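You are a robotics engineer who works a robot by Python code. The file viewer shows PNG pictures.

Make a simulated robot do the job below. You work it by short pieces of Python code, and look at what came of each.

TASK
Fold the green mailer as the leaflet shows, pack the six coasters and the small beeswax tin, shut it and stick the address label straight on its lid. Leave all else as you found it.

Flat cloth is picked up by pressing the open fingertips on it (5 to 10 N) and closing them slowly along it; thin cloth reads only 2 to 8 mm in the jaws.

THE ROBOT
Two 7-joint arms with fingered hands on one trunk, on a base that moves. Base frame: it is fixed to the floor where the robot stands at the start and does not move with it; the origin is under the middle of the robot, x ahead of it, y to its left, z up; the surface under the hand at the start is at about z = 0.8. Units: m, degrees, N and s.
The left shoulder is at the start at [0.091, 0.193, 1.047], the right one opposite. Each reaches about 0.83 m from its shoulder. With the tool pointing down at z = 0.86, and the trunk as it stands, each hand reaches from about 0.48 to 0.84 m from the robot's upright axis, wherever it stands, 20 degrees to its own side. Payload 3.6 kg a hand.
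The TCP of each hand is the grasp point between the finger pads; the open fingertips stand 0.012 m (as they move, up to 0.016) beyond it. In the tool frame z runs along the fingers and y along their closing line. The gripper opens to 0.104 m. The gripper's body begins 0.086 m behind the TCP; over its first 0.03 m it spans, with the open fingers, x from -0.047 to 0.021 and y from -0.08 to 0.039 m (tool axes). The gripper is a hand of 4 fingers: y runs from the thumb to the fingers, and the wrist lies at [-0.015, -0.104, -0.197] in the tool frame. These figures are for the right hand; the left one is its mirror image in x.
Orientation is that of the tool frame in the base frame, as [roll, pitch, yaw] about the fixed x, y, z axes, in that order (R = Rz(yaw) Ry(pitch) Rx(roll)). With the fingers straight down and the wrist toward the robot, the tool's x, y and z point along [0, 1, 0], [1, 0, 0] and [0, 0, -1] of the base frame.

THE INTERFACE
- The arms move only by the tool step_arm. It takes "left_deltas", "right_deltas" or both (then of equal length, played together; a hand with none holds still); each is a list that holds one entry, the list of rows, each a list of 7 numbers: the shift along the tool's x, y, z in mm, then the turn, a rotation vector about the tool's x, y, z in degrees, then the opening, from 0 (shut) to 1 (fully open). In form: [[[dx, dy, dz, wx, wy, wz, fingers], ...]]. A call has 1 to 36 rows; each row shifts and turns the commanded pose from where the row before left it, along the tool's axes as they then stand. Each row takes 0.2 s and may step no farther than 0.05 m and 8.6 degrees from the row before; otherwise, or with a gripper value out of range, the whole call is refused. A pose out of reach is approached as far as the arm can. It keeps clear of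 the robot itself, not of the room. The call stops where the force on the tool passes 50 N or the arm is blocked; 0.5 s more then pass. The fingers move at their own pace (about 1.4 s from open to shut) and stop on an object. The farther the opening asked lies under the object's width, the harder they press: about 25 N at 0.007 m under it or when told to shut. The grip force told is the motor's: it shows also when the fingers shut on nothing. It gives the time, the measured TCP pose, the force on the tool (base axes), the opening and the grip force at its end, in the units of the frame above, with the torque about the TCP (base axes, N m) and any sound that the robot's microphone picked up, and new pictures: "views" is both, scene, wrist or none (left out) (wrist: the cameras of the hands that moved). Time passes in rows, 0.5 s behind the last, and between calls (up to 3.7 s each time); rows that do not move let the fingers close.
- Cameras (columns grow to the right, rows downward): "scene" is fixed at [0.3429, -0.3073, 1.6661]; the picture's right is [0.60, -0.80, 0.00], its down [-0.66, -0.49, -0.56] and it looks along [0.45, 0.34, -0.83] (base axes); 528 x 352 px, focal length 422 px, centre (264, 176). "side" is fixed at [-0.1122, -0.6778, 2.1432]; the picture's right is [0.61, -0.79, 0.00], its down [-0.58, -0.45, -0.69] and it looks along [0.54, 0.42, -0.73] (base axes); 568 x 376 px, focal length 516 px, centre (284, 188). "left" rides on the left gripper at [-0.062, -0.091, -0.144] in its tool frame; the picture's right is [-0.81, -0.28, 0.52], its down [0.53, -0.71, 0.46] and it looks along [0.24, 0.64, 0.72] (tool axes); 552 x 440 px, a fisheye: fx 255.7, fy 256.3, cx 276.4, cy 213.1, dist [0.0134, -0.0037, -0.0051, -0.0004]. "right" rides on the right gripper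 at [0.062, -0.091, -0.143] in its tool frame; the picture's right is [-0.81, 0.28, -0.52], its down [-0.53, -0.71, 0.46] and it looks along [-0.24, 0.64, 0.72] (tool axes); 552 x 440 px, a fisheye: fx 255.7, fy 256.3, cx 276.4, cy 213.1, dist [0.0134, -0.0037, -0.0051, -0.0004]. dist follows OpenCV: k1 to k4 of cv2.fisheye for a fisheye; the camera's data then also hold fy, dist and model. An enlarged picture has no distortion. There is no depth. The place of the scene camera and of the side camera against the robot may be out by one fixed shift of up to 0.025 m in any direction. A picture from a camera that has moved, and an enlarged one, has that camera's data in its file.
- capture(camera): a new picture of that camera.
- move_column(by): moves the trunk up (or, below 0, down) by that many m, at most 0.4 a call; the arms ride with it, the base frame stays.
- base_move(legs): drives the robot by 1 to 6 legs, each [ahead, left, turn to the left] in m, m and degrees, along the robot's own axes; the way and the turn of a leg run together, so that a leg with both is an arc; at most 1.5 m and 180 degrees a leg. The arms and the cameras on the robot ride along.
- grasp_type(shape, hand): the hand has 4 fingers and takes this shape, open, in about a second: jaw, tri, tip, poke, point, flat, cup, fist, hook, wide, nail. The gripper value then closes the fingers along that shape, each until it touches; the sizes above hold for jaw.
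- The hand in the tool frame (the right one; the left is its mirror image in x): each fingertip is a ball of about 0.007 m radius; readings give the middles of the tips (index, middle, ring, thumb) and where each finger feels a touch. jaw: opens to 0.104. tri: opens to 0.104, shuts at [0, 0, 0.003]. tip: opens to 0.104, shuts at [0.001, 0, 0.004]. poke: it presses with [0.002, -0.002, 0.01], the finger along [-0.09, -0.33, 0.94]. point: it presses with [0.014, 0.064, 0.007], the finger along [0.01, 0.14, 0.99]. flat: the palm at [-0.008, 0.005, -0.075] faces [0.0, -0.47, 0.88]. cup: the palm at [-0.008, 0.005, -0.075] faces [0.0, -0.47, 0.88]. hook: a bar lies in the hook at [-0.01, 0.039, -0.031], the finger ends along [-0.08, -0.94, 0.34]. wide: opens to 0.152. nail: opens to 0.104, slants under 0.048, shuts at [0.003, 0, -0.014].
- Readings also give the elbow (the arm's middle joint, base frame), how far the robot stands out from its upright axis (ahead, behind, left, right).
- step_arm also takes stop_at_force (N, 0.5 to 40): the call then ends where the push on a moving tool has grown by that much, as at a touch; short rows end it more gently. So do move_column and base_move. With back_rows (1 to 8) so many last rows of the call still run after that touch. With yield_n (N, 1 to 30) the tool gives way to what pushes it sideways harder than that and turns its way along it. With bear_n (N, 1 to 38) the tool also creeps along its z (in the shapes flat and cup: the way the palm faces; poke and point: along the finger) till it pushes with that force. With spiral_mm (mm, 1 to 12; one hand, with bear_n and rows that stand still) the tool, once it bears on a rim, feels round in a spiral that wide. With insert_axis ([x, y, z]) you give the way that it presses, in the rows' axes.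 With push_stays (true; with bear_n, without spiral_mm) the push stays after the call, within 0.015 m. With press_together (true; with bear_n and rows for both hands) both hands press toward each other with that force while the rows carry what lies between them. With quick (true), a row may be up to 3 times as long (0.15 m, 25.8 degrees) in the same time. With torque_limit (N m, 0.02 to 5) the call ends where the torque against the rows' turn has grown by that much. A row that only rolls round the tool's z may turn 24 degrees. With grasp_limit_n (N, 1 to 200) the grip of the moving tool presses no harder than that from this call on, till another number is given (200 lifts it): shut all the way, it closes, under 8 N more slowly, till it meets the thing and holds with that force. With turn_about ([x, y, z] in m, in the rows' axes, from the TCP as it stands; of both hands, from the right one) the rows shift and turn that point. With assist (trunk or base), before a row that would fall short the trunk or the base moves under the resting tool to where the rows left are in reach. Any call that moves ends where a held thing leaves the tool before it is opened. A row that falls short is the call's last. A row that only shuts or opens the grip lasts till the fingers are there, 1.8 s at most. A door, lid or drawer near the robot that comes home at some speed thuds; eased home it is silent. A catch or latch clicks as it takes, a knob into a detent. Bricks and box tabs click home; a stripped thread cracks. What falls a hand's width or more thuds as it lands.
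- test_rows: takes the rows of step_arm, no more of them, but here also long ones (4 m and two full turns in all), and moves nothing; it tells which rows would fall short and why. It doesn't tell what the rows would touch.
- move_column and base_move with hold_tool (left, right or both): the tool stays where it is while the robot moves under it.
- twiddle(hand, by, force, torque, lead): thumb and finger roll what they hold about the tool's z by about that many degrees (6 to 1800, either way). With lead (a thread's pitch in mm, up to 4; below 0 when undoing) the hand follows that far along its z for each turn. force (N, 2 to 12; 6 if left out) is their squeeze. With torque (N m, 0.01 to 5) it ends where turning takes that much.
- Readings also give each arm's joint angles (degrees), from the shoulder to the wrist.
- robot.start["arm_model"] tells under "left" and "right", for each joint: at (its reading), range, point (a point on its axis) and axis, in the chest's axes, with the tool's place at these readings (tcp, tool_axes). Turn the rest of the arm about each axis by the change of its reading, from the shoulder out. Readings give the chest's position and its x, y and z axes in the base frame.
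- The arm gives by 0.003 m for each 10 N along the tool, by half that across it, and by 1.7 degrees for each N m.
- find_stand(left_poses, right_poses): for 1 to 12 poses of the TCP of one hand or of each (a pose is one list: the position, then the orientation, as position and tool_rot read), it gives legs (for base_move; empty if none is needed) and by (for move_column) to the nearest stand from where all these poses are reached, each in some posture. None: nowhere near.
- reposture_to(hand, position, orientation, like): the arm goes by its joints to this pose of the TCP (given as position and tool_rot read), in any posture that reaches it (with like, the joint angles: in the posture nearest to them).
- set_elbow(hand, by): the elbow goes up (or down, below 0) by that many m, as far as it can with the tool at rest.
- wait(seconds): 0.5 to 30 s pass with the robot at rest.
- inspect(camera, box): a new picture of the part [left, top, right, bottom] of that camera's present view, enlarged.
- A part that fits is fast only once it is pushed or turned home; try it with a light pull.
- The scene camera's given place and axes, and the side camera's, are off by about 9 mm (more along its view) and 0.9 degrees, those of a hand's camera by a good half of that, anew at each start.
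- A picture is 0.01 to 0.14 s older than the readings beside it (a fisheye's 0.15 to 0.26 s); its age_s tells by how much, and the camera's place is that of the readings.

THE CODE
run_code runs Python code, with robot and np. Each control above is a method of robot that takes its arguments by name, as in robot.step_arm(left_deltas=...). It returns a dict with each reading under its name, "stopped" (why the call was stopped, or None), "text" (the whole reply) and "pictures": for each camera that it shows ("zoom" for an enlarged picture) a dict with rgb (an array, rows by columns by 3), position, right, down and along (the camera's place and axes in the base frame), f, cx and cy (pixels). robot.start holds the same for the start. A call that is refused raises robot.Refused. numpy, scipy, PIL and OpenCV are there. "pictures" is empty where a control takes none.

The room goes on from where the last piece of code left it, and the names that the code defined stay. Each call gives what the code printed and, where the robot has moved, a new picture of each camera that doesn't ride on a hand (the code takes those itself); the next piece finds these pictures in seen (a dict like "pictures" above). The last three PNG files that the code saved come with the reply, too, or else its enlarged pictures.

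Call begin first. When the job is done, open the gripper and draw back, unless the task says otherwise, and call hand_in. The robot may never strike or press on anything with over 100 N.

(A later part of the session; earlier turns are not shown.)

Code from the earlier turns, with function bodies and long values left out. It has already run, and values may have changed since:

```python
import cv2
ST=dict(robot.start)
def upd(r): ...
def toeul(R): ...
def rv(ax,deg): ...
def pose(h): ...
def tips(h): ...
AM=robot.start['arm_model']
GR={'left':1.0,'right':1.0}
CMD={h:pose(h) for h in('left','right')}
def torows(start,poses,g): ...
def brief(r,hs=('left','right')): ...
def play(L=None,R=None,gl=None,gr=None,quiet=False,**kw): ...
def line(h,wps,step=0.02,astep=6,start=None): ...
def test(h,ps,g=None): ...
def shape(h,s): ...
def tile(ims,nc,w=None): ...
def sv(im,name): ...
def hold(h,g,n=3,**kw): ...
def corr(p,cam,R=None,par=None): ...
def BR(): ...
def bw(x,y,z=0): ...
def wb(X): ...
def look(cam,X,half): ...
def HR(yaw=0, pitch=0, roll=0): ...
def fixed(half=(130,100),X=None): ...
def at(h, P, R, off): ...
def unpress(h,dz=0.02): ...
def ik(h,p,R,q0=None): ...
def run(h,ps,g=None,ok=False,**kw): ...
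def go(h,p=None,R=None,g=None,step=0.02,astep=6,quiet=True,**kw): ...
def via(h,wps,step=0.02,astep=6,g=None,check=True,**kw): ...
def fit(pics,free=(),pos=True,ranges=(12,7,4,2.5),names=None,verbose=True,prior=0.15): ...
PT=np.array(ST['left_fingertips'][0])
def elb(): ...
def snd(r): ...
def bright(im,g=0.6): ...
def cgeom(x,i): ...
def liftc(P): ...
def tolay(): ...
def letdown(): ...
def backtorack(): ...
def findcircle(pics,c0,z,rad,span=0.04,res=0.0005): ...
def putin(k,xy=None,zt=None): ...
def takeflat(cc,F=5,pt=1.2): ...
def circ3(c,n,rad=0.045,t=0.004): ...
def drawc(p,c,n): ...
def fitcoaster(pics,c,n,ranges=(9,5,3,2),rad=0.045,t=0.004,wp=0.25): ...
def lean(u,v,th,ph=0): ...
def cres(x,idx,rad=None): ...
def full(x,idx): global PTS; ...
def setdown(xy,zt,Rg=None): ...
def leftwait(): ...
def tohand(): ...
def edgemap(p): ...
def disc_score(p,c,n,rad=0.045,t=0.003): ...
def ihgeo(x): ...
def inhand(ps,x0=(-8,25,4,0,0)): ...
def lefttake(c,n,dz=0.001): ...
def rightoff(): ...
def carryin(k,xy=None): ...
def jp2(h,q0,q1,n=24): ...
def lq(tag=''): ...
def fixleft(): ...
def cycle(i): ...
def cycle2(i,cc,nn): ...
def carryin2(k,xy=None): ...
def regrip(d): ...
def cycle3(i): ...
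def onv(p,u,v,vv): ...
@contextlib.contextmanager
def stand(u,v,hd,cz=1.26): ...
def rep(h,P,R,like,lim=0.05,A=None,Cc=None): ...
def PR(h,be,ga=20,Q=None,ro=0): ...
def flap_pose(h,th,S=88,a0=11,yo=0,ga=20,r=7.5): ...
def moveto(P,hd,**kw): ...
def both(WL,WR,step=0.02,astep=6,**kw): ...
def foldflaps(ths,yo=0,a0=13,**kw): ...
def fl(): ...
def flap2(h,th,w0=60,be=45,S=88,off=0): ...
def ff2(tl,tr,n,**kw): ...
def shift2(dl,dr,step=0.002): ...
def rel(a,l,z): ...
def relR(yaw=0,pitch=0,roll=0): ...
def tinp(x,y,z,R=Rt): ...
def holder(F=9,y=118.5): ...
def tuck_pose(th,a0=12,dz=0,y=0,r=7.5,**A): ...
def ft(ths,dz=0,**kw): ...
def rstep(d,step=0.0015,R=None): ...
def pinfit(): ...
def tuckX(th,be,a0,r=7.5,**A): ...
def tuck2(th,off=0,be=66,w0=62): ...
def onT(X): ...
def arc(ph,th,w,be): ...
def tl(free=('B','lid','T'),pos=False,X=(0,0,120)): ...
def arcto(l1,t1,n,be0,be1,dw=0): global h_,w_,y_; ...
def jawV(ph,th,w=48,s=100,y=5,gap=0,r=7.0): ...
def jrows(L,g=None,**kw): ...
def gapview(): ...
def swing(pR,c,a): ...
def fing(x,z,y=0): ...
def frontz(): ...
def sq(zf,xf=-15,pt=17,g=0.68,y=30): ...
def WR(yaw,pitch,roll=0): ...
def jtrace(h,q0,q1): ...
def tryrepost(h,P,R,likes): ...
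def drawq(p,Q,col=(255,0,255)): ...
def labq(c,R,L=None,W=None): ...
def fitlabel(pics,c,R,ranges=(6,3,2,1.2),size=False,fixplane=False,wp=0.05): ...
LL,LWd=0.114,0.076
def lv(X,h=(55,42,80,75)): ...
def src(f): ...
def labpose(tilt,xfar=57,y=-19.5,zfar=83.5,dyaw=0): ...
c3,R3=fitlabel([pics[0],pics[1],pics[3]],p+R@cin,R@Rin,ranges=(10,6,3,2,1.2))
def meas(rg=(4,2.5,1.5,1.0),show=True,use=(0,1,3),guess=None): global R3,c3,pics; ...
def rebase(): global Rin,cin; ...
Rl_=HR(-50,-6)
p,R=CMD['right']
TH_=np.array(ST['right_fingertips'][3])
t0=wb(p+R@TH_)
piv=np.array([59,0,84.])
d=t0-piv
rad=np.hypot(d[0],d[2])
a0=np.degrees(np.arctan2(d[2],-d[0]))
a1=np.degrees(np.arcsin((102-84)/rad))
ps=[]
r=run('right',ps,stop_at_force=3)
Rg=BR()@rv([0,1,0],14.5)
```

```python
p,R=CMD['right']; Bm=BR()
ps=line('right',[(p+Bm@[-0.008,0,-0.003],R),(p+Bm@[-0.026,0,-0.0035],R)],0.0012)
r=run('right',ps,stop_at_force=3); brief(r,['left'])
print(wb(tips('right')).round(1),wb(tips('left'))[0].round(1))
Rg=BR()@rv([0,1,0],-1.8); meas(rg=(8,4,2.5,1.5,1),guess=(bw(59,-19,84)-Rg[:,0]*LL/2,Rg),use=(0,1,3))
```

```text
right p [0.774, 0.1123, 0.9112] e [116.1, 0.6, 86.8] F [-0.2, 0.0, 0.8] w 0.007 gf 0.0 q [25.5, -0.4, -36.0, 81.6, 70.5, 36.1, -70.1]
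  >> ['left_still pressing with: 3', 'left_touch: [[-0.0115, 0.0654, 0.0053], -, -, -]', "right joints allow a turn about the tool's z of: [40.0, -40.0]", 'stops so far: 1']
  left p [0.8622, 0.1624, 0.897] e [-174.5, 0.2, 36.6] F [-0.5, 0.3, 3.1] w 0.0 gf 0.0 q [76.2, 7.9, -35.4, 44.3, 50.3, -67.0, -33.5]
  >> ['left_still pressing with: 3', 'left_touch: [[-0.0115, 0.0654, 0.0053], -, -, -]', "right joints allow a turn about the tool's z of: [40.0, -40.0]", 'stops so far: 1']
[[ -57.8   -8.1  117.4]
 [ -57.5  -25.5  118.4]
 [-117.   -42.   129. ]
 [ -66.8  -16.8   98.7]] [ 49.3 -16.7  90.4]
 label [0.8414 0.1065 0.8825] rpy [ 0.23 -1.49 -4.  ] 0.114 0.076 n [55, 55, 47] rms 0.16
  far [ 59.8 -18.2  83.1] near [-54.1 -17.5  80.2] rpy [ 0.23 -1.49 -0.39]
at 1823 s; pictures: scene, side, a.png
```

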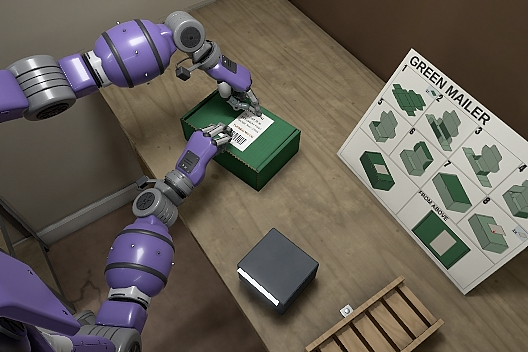

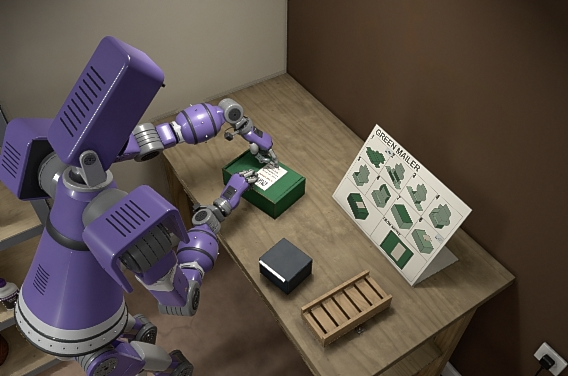

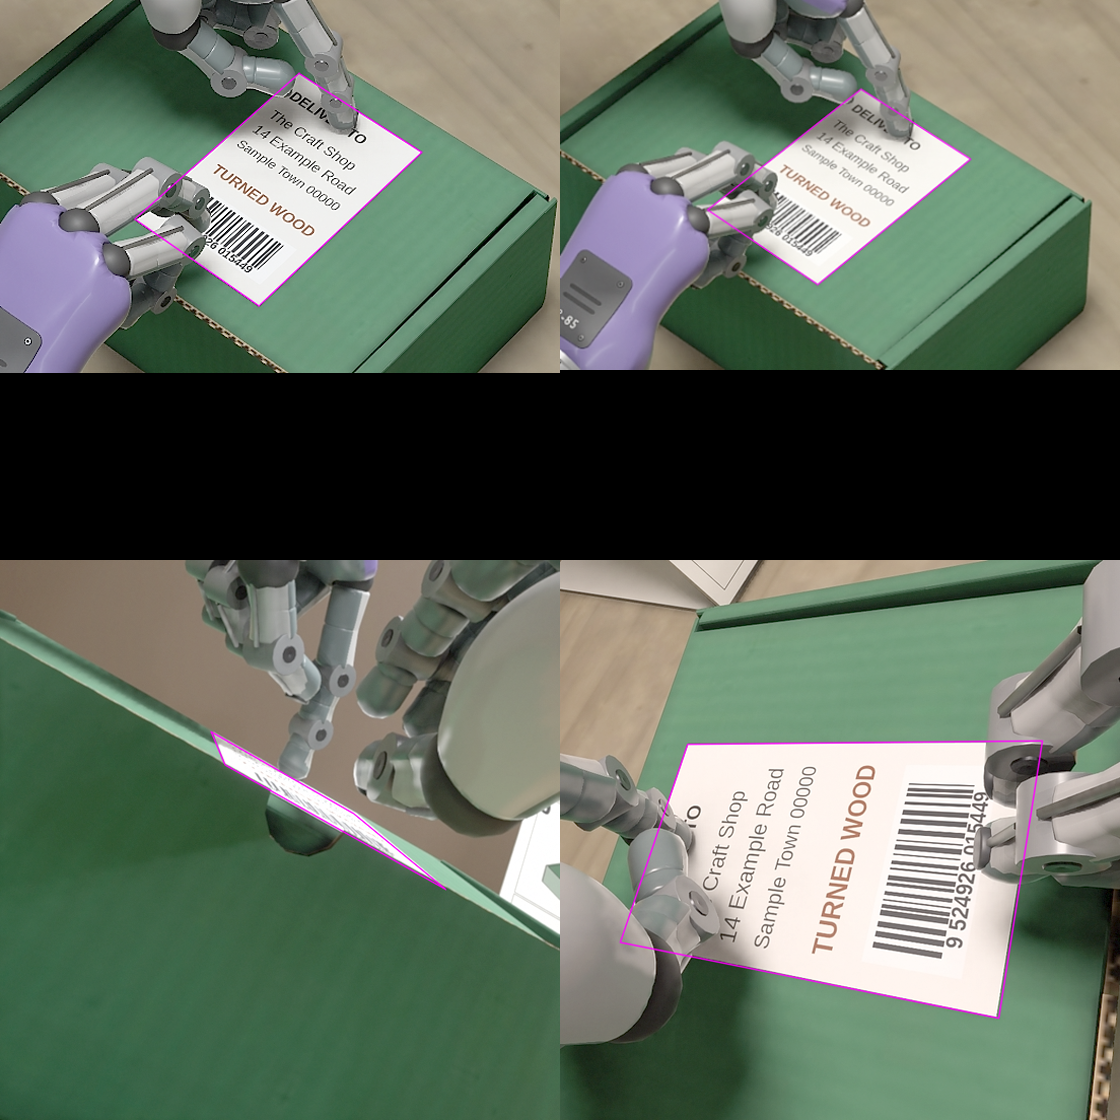

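```python
p,R=CMD['right']
via('right',[(p+Bm@[-0.02,0,0.012],R),(p+Bm@[-0.045,-0.09,0.07],HR(8,66))],step=0.008,astep=2.5)
print(ST['right_joint angles']); elb()
CMD['left']=pose('left')
r=run('left',[CMD['left']]*10,bear_n=10,quiet=True); print(r.get('left_mean force'),snd(r),wb(tips('left'))[0].round(1))
unpress('left',0.015)
def lidz(x): return 83.1-(59.8-x)*0.0255
def dab(x,y,F=10,n=10):
    go('left',at('left',bw(x,y,lidz(x)+7+14),Rl_,PT),Rl_,step=0.015); go('left',at('left',bw(x,y,lidz(x)+7+4),Rl_,PT),Rl_,step=0.005)
    p,R=CMD['left']
    r=upd(robot.step_arm(left_deltas=[torows(CMD['left'],line('left',[(p+[0,0,-0.012],R)],0.001),GR['left'])],stop_at_force=2.5)); CMD['left']=pose('left')
    z0=wb(tips('left'))[0].round(1)
    r=run('left',[CMD['left']]*n,bear_n=F,quiet=True); print((x,y),z0,'->',wb(tips('left'))[0].round(1),r.get('left_mean force'),r['left_wrist_force'],snd(r))
    return r
r=dab(3,-18)
Rg=BR()@rv([0,1,0],-1.5); meas(guess=(c3,R3),use=(0,1,3))
unpress('left',0.015)
```

```text
[16.7, 19.8, -30.4, 110.4, 92.6, 25.2, -81.2]
  elbows L uvz [0.415 0.496 1.104] R [0.2464, -0.141, 0.9561]
[-2.04, 2.07, 8.7] ['stops so far: 1'] [ 49.9 -17.4  88.8]
(3, -18) [  3.9 -18.5  87. ] -> [  4.2 -18.   86.3] [-1.73, 2.04, 8.77] [-3.0, 3.0, 10.3] ['stops so far: 1']
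 label [0.8415 0.1061 0.883 ] rpy [-0.05 -1.03 -3.89] 0.114 0.076 n [59, 51, 54] rms 0.21
  far [ 60.  -18.5  83.2] near [-54.  -17.9  81.1] rpy [-0.05 -1.03 -0.28]
at 1838 s; pictures: scene, side, a.png
```

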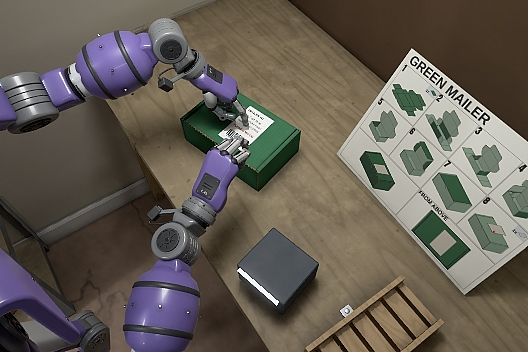

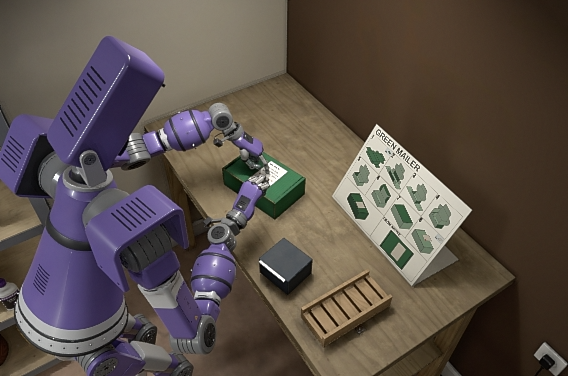

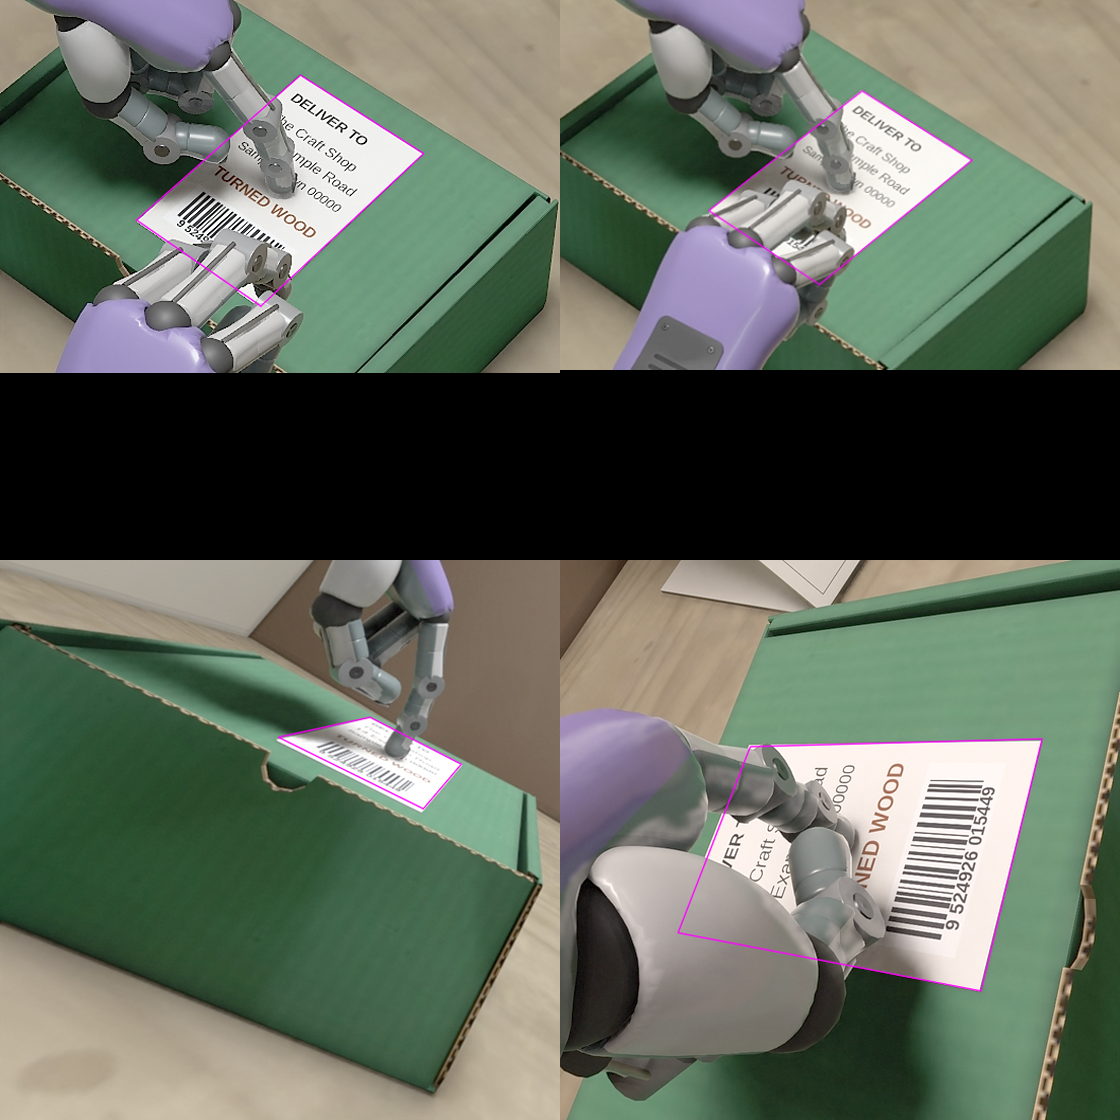

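```python
Rl_=HR(-42,-8)
for (x,y) in [(-22,-18),(-45,-18),(-45,10),(3,10),(50,10),(27,-18),(50,-46),(3,-46),(-45,-46)]:
    t=test('left',line('left',[(at('left',bw(x,y,lidz(x)+7),Rl_,PT),Rl_)],0.08,25))
    if 'every row' not in t: print((x,y),t); continue
    r=dab(x,y,F=9,n=9); unpress('left',0.014)
p,R=CMD['left']; go('left',p+[0,0,0.03],step=0.01)
meas(guess=(c3,R3),use=(0,1,3))
```

```text
(-22, -18) [-23.4 -20.4  87.3] -> [-22.7 -21.4  85.9] [-2.26, 1.91, 7.93] [-2.8, 2.1, 8.8] ['stops so far: 1']
(-45, -18) [-44.8 -17.7  85.7] -> [-44.7 -18.5  85.6] [-1.46, 2.52, 7.88] [-2.1, 2.9, 9.6] ['stops so far: 1']
(-45, 10) [-47.1  10.8  86.6] -> [-45.8   9.6  86.2] [-0.99, 1.42, 7.67] [-1.5, 1.5, 9.4] ['stops so far: 1']
(3, 10) [ 2.4  9.9 86.9] -> [ 3.3 11.4 87.2] [-2.01, 1.82, 7.34] [-2.3, 1.8, 8.9] ['stops so far: 1']
(50, 10) [49.4  7.6 88.7] -> [49.8  6.5 88.2] [-1.9, 1.44, 7.66] [-2.7, 1.5, 9.1] ['stops so far: 1']
(27, -18) [ 25.4 -18.8  87.8] -> [ 27.  -17.6  86.3] [-0.83, 1.16, 7.27] [-1.3, 1.7, 10.3] ['stops so far: 1']
(50, -46) [ 51.6 -46.6  89.6] -> [ 50.8 -48.6  89. ] [-1.51, 1.52, 7.15] [-2.5, 2.1, 8.9] ['stops so far: 1']
(3, -46) [  2.8 -47.4  87.6] -> [  3.1 -48.3  90. ] [-1.79, 1.76, 7.34] [-2.0, 3.1, 8.4] ['stops so far: 1']
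(-45, -46) [-47.  -44.7  86.6] -> [-46.4 -45.3  85.4] [-1.63, 1.48, 7.97] [-3.2, 2.1, 9.5] ['stops so far: 1']
 label [0.841  0.1055 0.8841] rpy [ 0.04 -0.76 -3.63] 0.114 0.076 n [57, 55, 22] rms 0.14
  far [ 59.5 -18.9  84. ] near [-54.5 -18.9  82.5] rpy [ 0.04 -0.76 -0.02]
at 1904 s; pictures: scene, side, a.png
```

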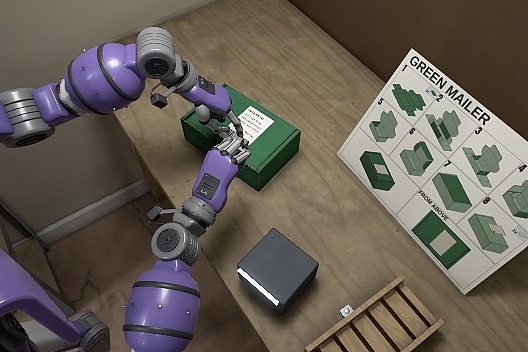

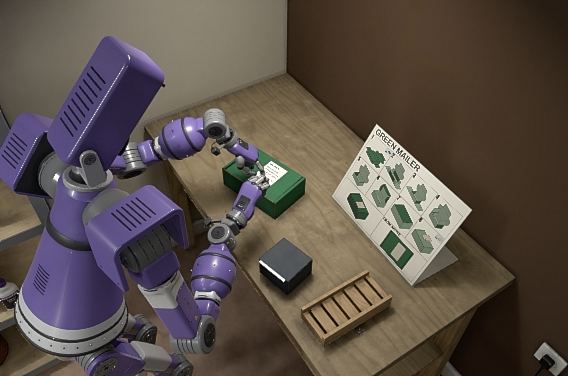

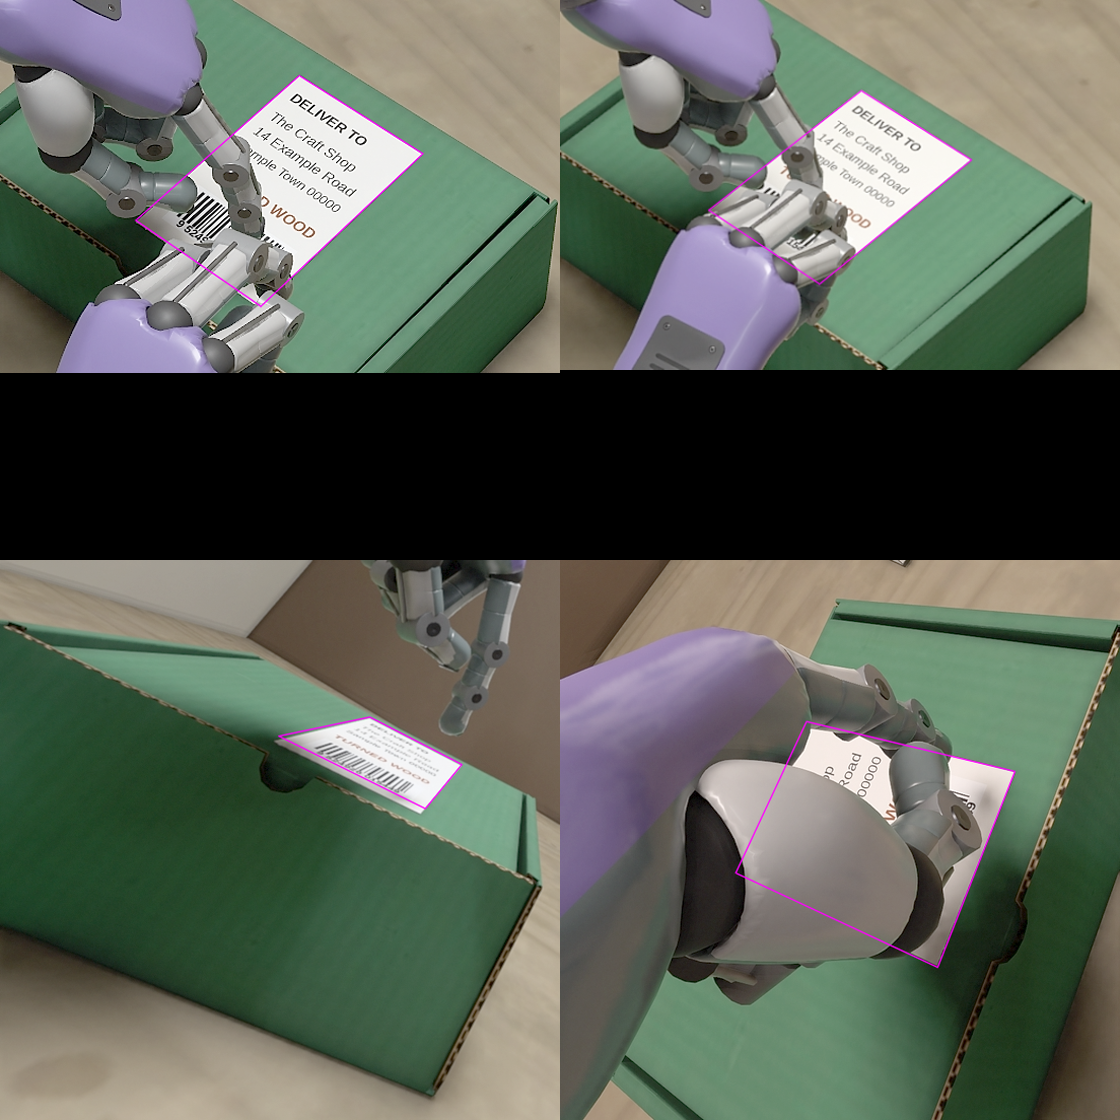

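```python
p,R=CMD['right']
via('right',[(p+Bm@[-0.03,-0.05,0.02],R)],step=0.012)
def snap():
    return [robot.inspect(camera='scene',box=[172,75,312,195])['pictures']['zoom']]
hov=at('left',bw(3,-18,lidz(3)+7+20),Rl_,PT)
go('left',hov,Rl_,step=0.012)
A0=corr(snap()[0],'scene')
r=dab(3,-18,F=2.5,n=6)
p,R=CMD['left']
r=run('left',line('left',[(p+Bm@[0,-0.007,0],R)],0.0007)+[(p+Bm@[0,-0.007,0],R)]*3,bear_n=2.5)
print(wb(tips('left'))[0].round(1))
unpress('left',0.012); go('left',hov,Rl_,step=0.008)
A1=corr(snap()[0],'scene')
for A_ in (A0,A1):
    cc,RR_=fitlabel([A_],c3,BR()@rv([0,1,0],-1.2),fixplane=True,ranges=(8,4,2,1.2)); 
d=cv2.absdiff(A0['rgb'],A1['rgb'])
sv(tile([bright(A0['rgb']),bright(A1['rgb']),np.clip(d.astype(int)*4,0,255).astype(np.uint8)],3),'a.png')
```

```text
(3, -18) [  2.4 -16.8  87.6] -> [  2.7 -16.8  87.4] [-0.43, 0.29, 2.15] [-0.6, 1.0, 3.5] ['stops so far: 1']
  left p [0.8082, 0.1548, 0.8966] e [-172.4, -0.2, 44.6] F [-0.6, 1.3, 2.2] w 0.096 gf 0.1 q [64.7, 12.2, -35.1, 70.7, 39.2, -75.6, -11.9]
  >> ['left_mean force: [-0.16, 0.74, 2.14]', 'left_touch: [[-0.0117, 0.0671, 0.0054], -, -, -]', 'right_mean force: [-0.07, -0.12, 0.0]', "left joints allow a turn about the tool's z of: [40.0, -110.0]", 'stops so far: 1']
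[  2.9 -22.7  87.3]
 label [0.8405 0.1056 0.8841] rpy [ 0.   -1.2  -3.75] 0.114 0.076 n [78] rms 0.13
 label [0.8405 0.1056 0.8841] rpy [ 0.   -1.2  -3.75] 0.114 0.076 n [76] rms 0.11
at 1918 s; pictures: scene, side, a.png
```

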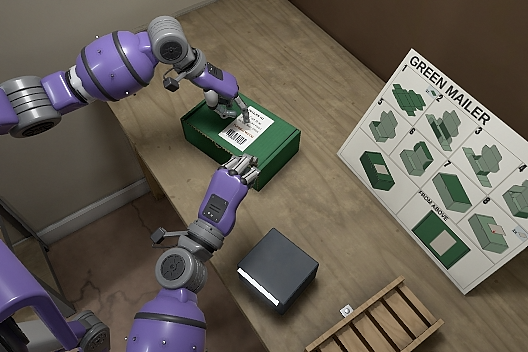

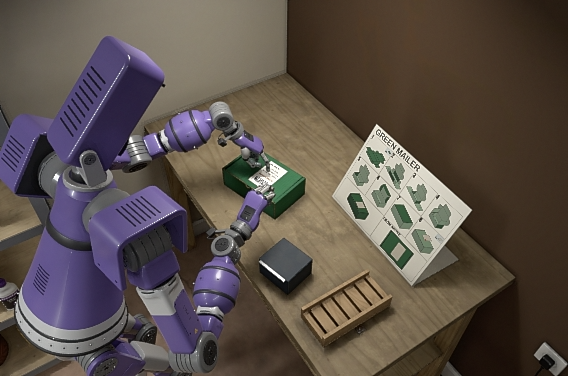

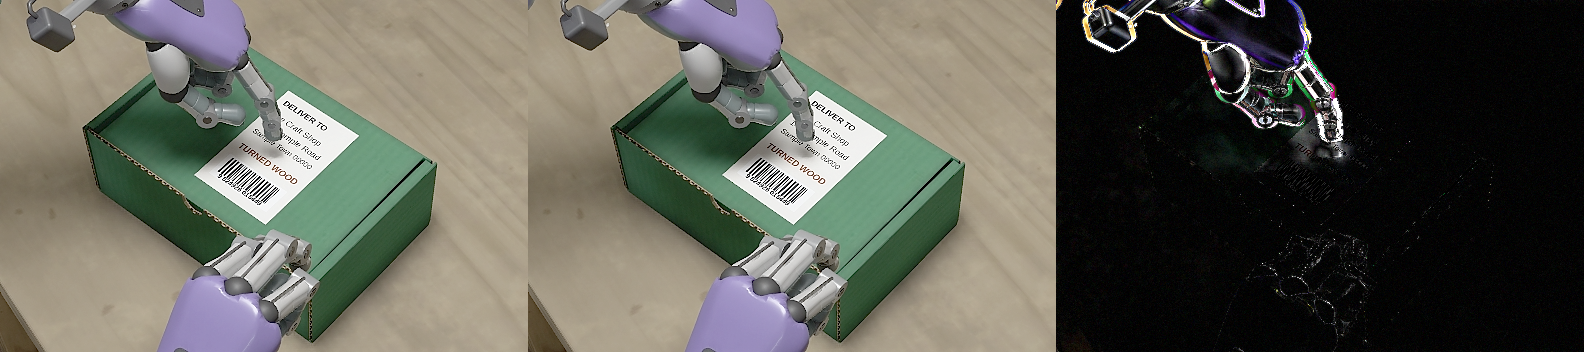

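```python
for (x,y) in [(-21,10),(27,10),(27,-46),(-21,-46)]:
    r=dab(x,y,F=9,n=9); unpress('left',0.014)
p,R=CMD['left']
via('left',[(p+[0,0,0.04],R),(at('left',bw(10,110,190),HR(-50,8),PT),HR(-50,8))],step=0.015,astep=4)
p,R=CMD['right']
via('right',[(p+Bm@[-0.02,-0.04,0.04],R)],step=0.012); elb()
ps=fixed((72,56),bw(0,0,50))
fit(ps,('F','B','lid'),pos=True,ranges=(4,2.5,2))
c3,R3=fitlabel(ps+[look('left',c3,100)],c3,R3,ranges=(4,2,1.2)); print(wb(c3).round(1),np.round(toeul(BR().T@R3),2))
sv(tile([bright(q['rgb']) for q in ps],1,1000),'a.png')
sv(tile(frontz()+[bright(look('right',bw(-40,0,60),150)['rgb']),bright(look('left',bw(0,0,80),150)['rgb'])],3,520),'b.png')
```

```text
(-21, 10) [-20.6   8.3  86.3] -> [-19.9   8.5  85.6] [-2.16, 1.35, 7.81] [-2.6, 1.5, 8.5] ['stops so far: 1']
(27, 10) [27.3  9.5 88. ] -> [27.4  9.8 87.6] [-2.25, 1.75, 7.82] [-2.9, 1.7, 9.1] ['stops so far: 1']
(27, -46) [ 28.7 -46.5  88.3] -> [ 27.7 -48.4  88.1] [-1.83, 1.85, 7.31] [-2.1, 2.6, 8.9] ['stops so far: 1']
(-21, -46) [-23.6 -47.   85.4] -> [-22.8 -48.2  85.6] [-1.53, 2.62, 7.87] [-1.4, 2.9, 8.2] ['stops so far: 1']
  elbows L uvz [0.318 0.598 1.073] R [0.1912, -0.2282, 1.0043]
fit [0.8397 0.1242] -3.67 {'F': 89.0, 'B': 89.3, 'lid': 94.8} n 620 inl 500
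 label [0.8426 0.1069 0.8813] rpy [ 0.15 -1.98 -4.  ] 0.114 0.076 n [96, 90, 96] rms 0.18
[  3.9 -17.   80.5] [ 0.15 -1.98 -0.33]
at 1953 s; pictures: scene, side, a.png, b.png
```

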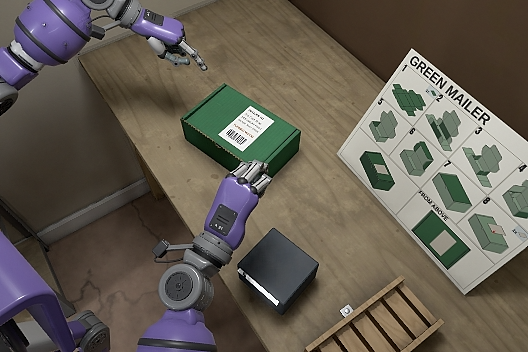

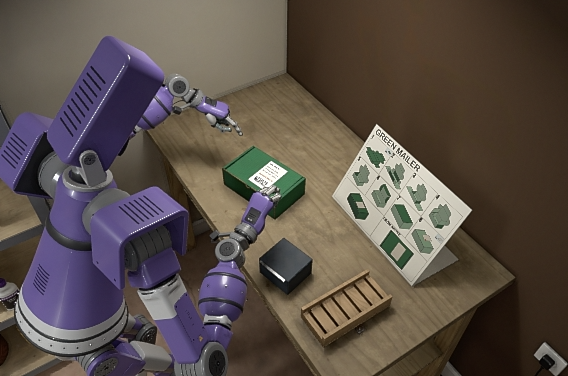

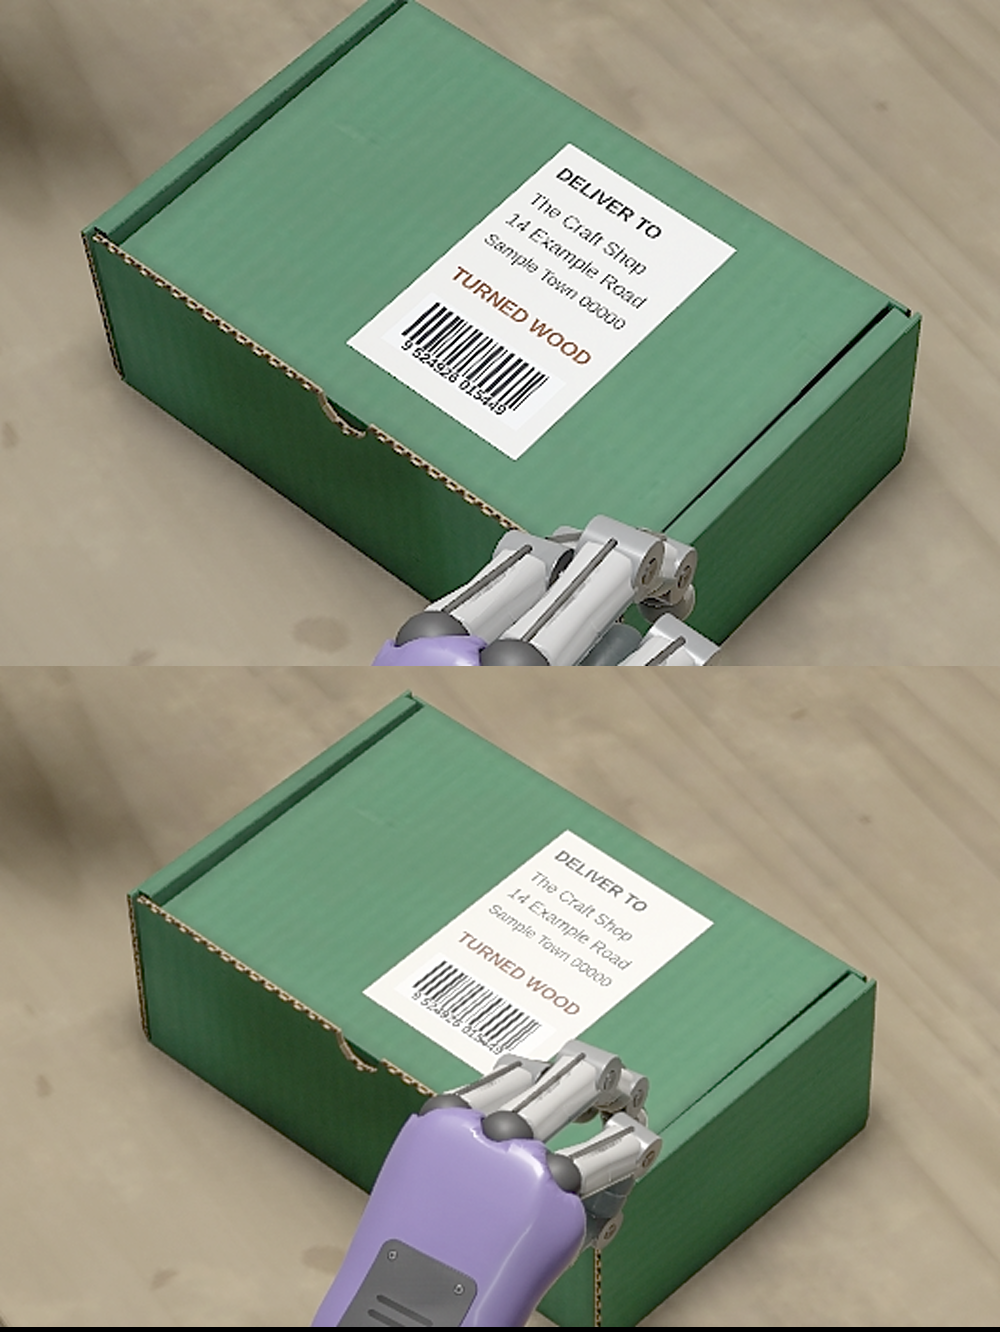

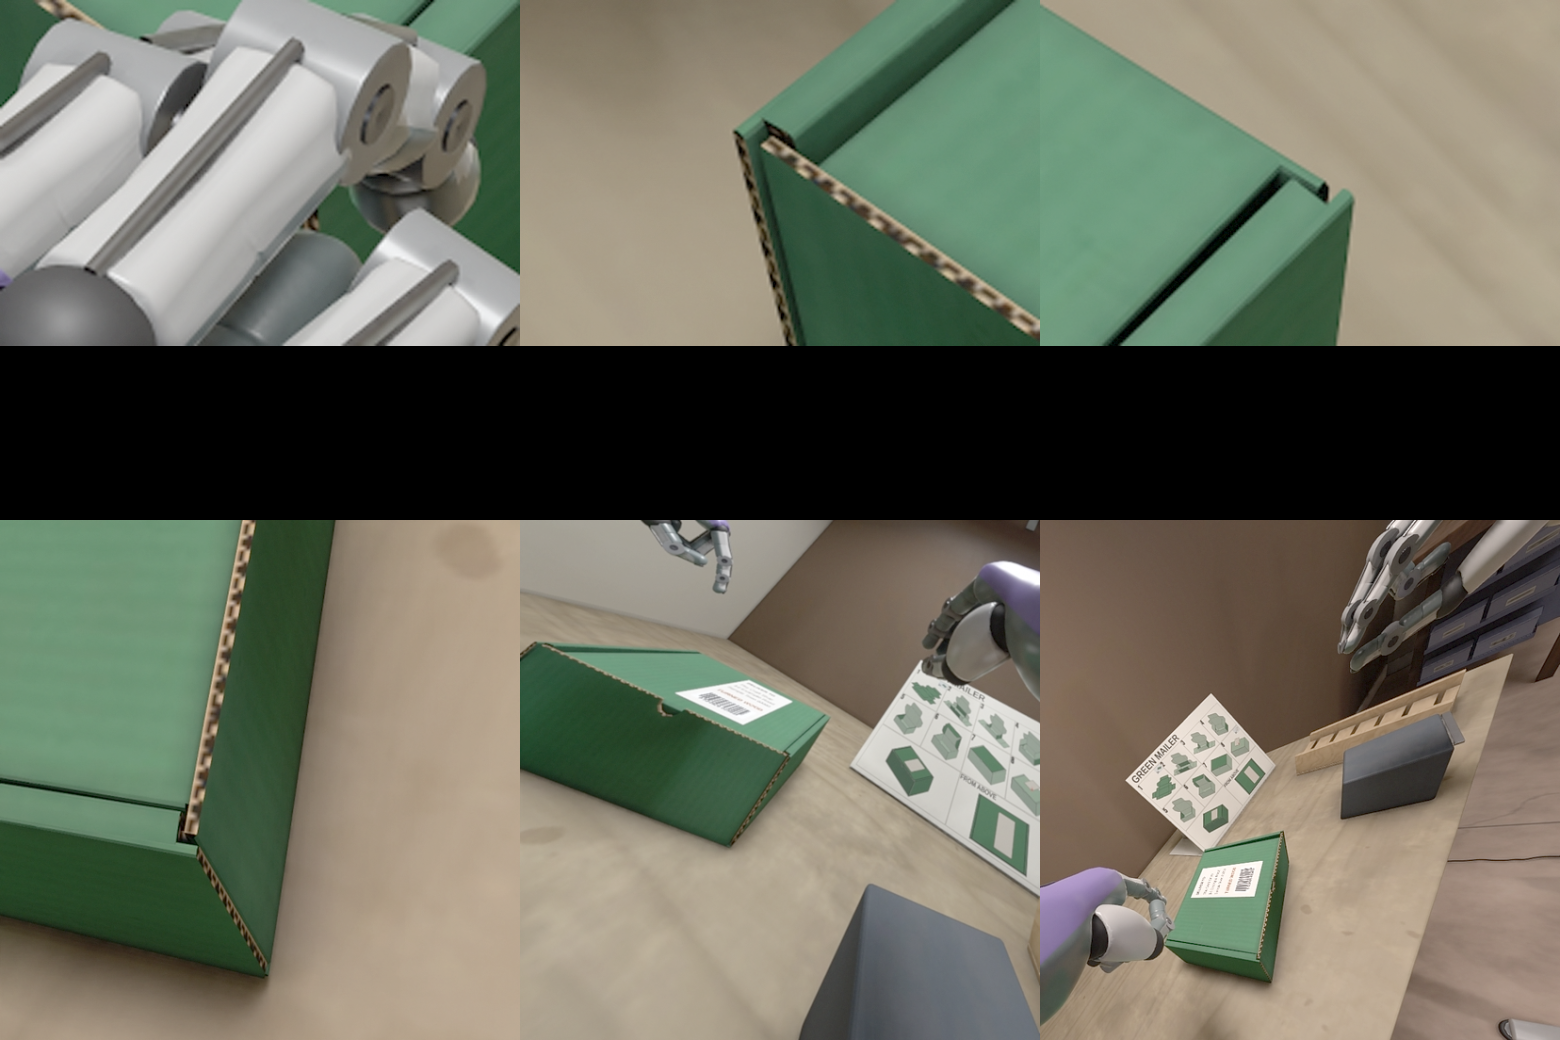

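```python
p,R=CMD['left']; via('left',[(p+[-0.02,0,0.04],R)],step=0.015)
shape('left','jaw'); shape('right','jaw')
r=play(L=[CMD['left']]*2,R=[CMD['right']]*2,gl=1.0,gr=1.0,quiet=True)
moveto((0.07,0.04),-5.1)
r=upd(robot.wait(seconds=10)); brief(r)
s0=robot.start['pictures']; print(s0.keys())
now={c:robot.capture(camera=c)['pictures'][c] for c in('scene','side')}
ims=[]
for c in('scene','side'):
    if c in s0: ims+= [s0[c]['rgb'],now[c]['rgb']]
sv(tile(ims,2,800),'a.png')
ps=fixed((76,58),bw(0,0,50))
fit(ps,('F','B','lid'),pos=True,ranges=(4,2.5,2))
c4,R4=fitlabel(ps,bw(2,-19,82.5),BR()@rv([0,1,0],-1.5),ranges=(4,2,1.2),fixplane=True); print(wb(c4).round(1),np.round(toeul(BR().T@R4),2))
sv(tile([bright(q['rgb']) for q in ps],2,800),'b.png')
```

```text
[[-0.13304502669490917, -0.12241156347237346, 0.0]] None [0.0731, 0.0379, -5.1] ['stops so far: 1']
  elbows L uvz [0.213 0.458 1.074] R [0.051, -0.3408, 1.0033]
  left p [0.6675, 0.1783, 1.0213] e [171.9, 0.2, 36.6] F [-0.9, -0.5, 0.1] w 0.0987 gf 0.0 q [61.4, 32.1, -17.2, 86.9, 64.8, -80.7, -28.8]
  right p [0.524, -0.1707, 1.0433] e [114.1, 0.0, 94.4] F [0.7, 0.9, 0.4] w 0.095 gf 0.1 q [5.1, 37.8, -18.5, 129.6, 110.8, 26.4, -86.3]
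  >> ['left_mean force: [-0.06, 0.05, -0.06]', 'right_mean force: [-0.08, 0.03, 0.02]', 'stops so far: 1']
dict_keys(['scene', 'right', 'left', 'side'])
fit [0.8398 0.1241] -3.66 {'F': 89.0, 'B': 89.4, 'lid': 94.6} n 692 inl 576
 label [0.841  0.1058 0.8833] rpy [ 0.   -1.5  -3.84] 0.114 0.076 n [96, 96] rms 0.12
[  2.4 -18.2  82.5] [ 0.   -1.5  -0.18]
at 1970 s; pictures: scene, side, a.png, b.png
```

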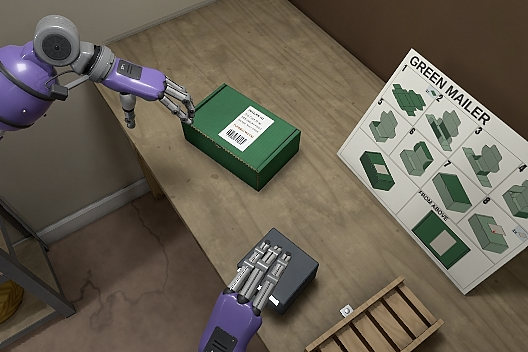

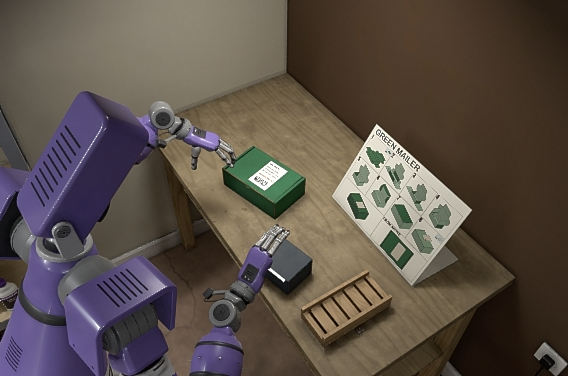

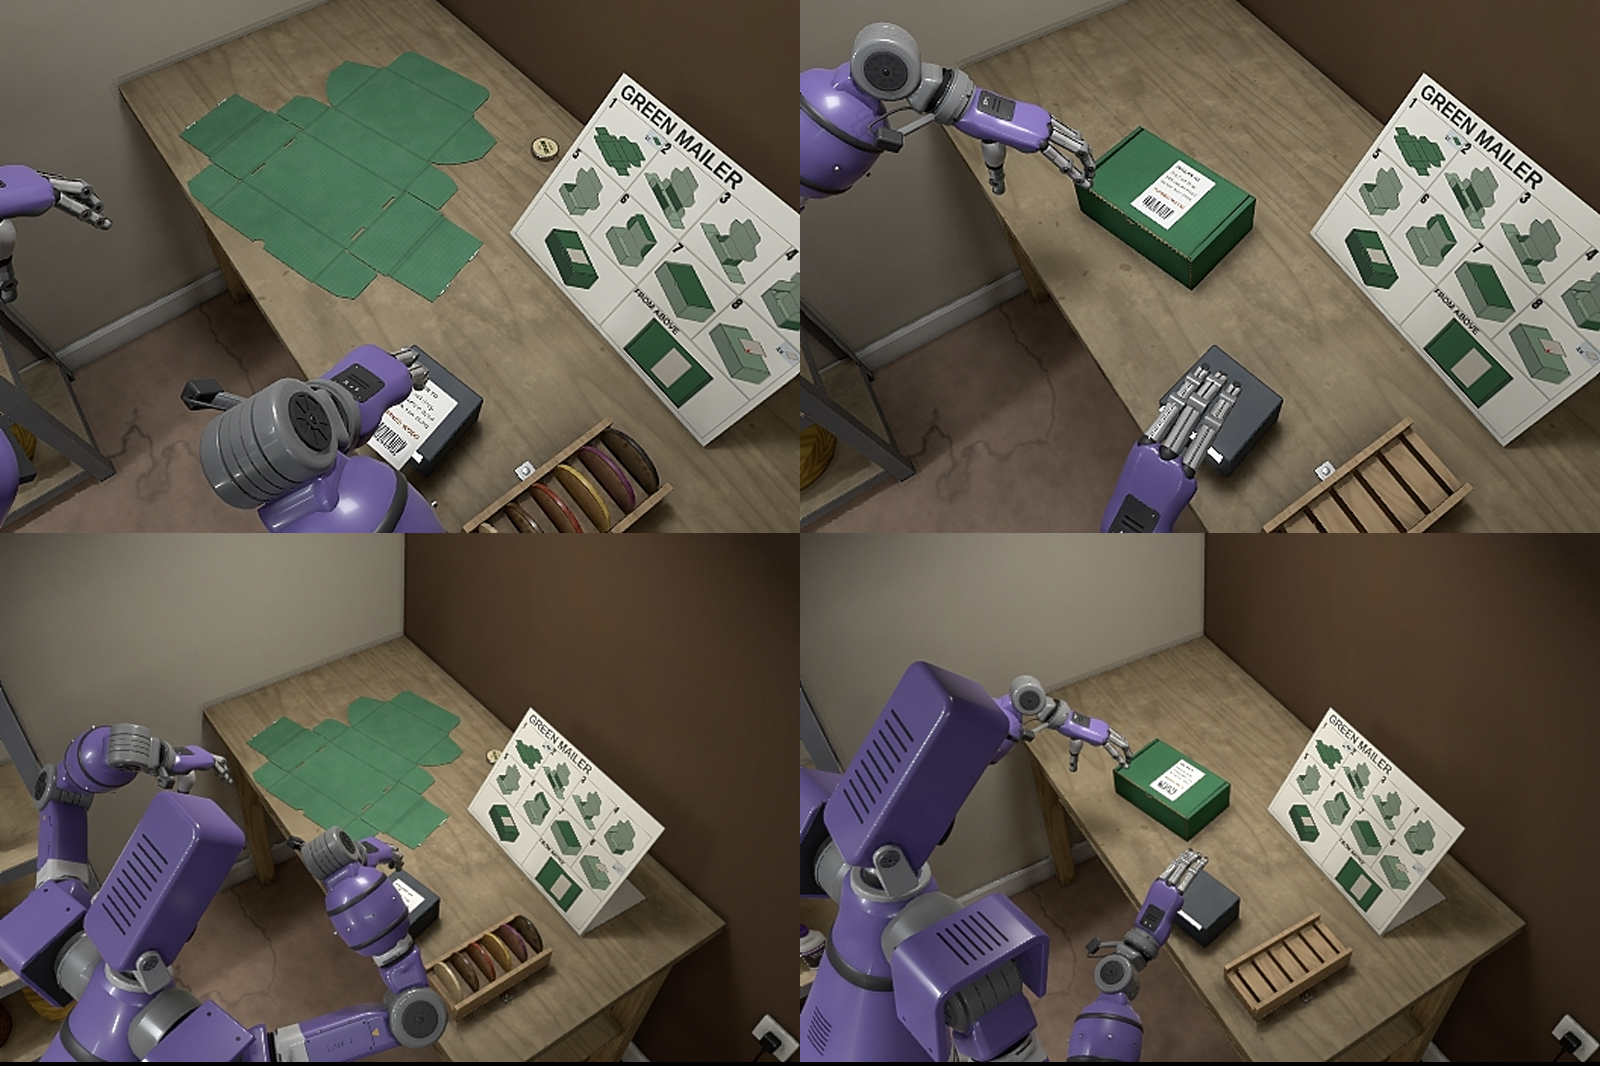

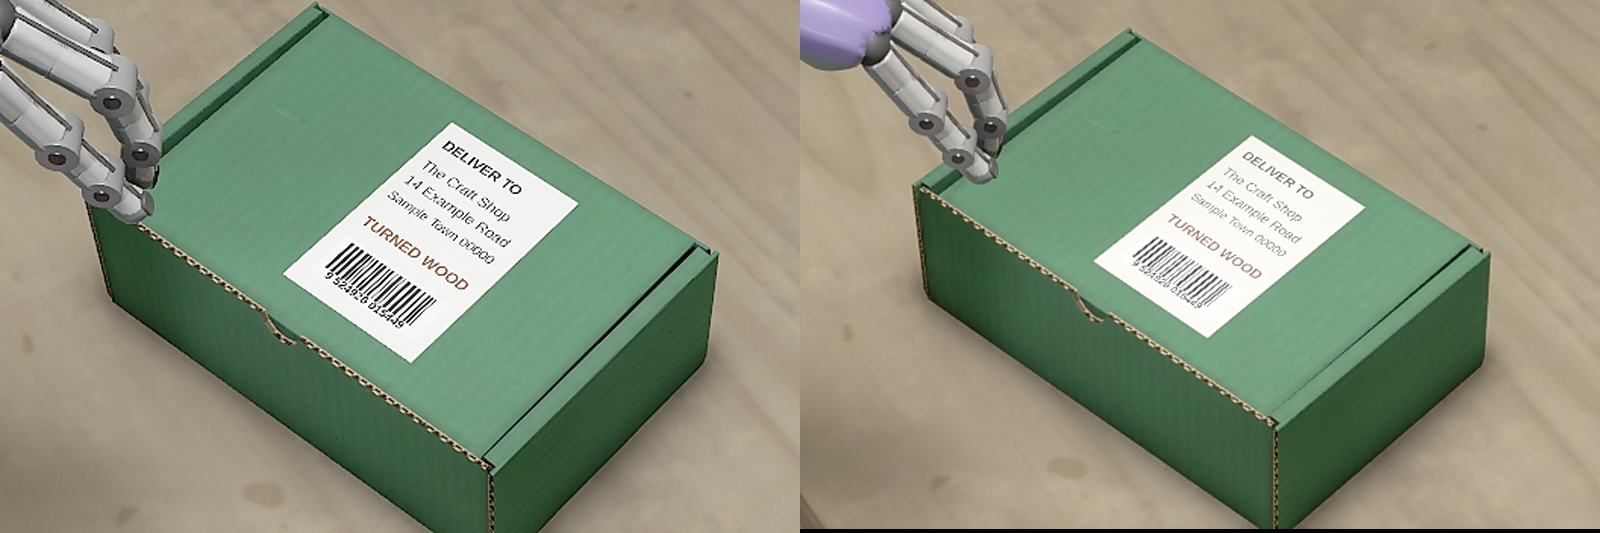

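```python
p,R=CMD['left']; via('left',[(p+[-0.07,0.02,0.03],R)],step=0.015); elb()
print(wb(tips('left')).round(),wb(tips('right')).round(),ST['left_wrist_force'],ST['right_wrist_force'])
```

```text
elbows L uvz [0.163 0.483 1.07 ] R [0.051, -0.3408, 1.0033]
[[-213.   11.  255.]
 [-199.   21.  255.]
 [-187.   31.  258.]
 [-284.  102.  239.]] [[-272. -305.  295.]
 [-267. -321.  295.]
 [-267. -337.  296.]
 [-320. -319.  187.]] [0.3, 0.5, -0.3] [-0.1, 0.0, 0.6]
at 1974 s; pictures: scene, side
```

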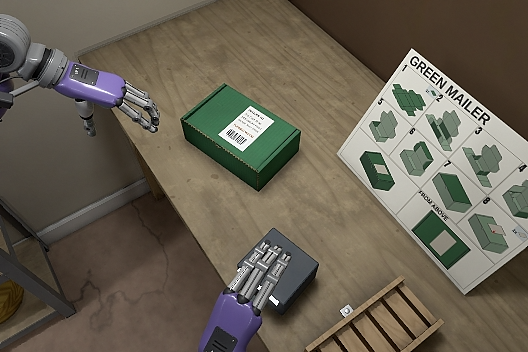

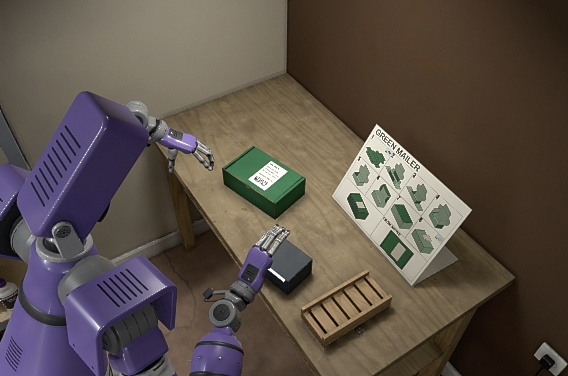

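Request:
hand_in()

```text
Handed in.
```

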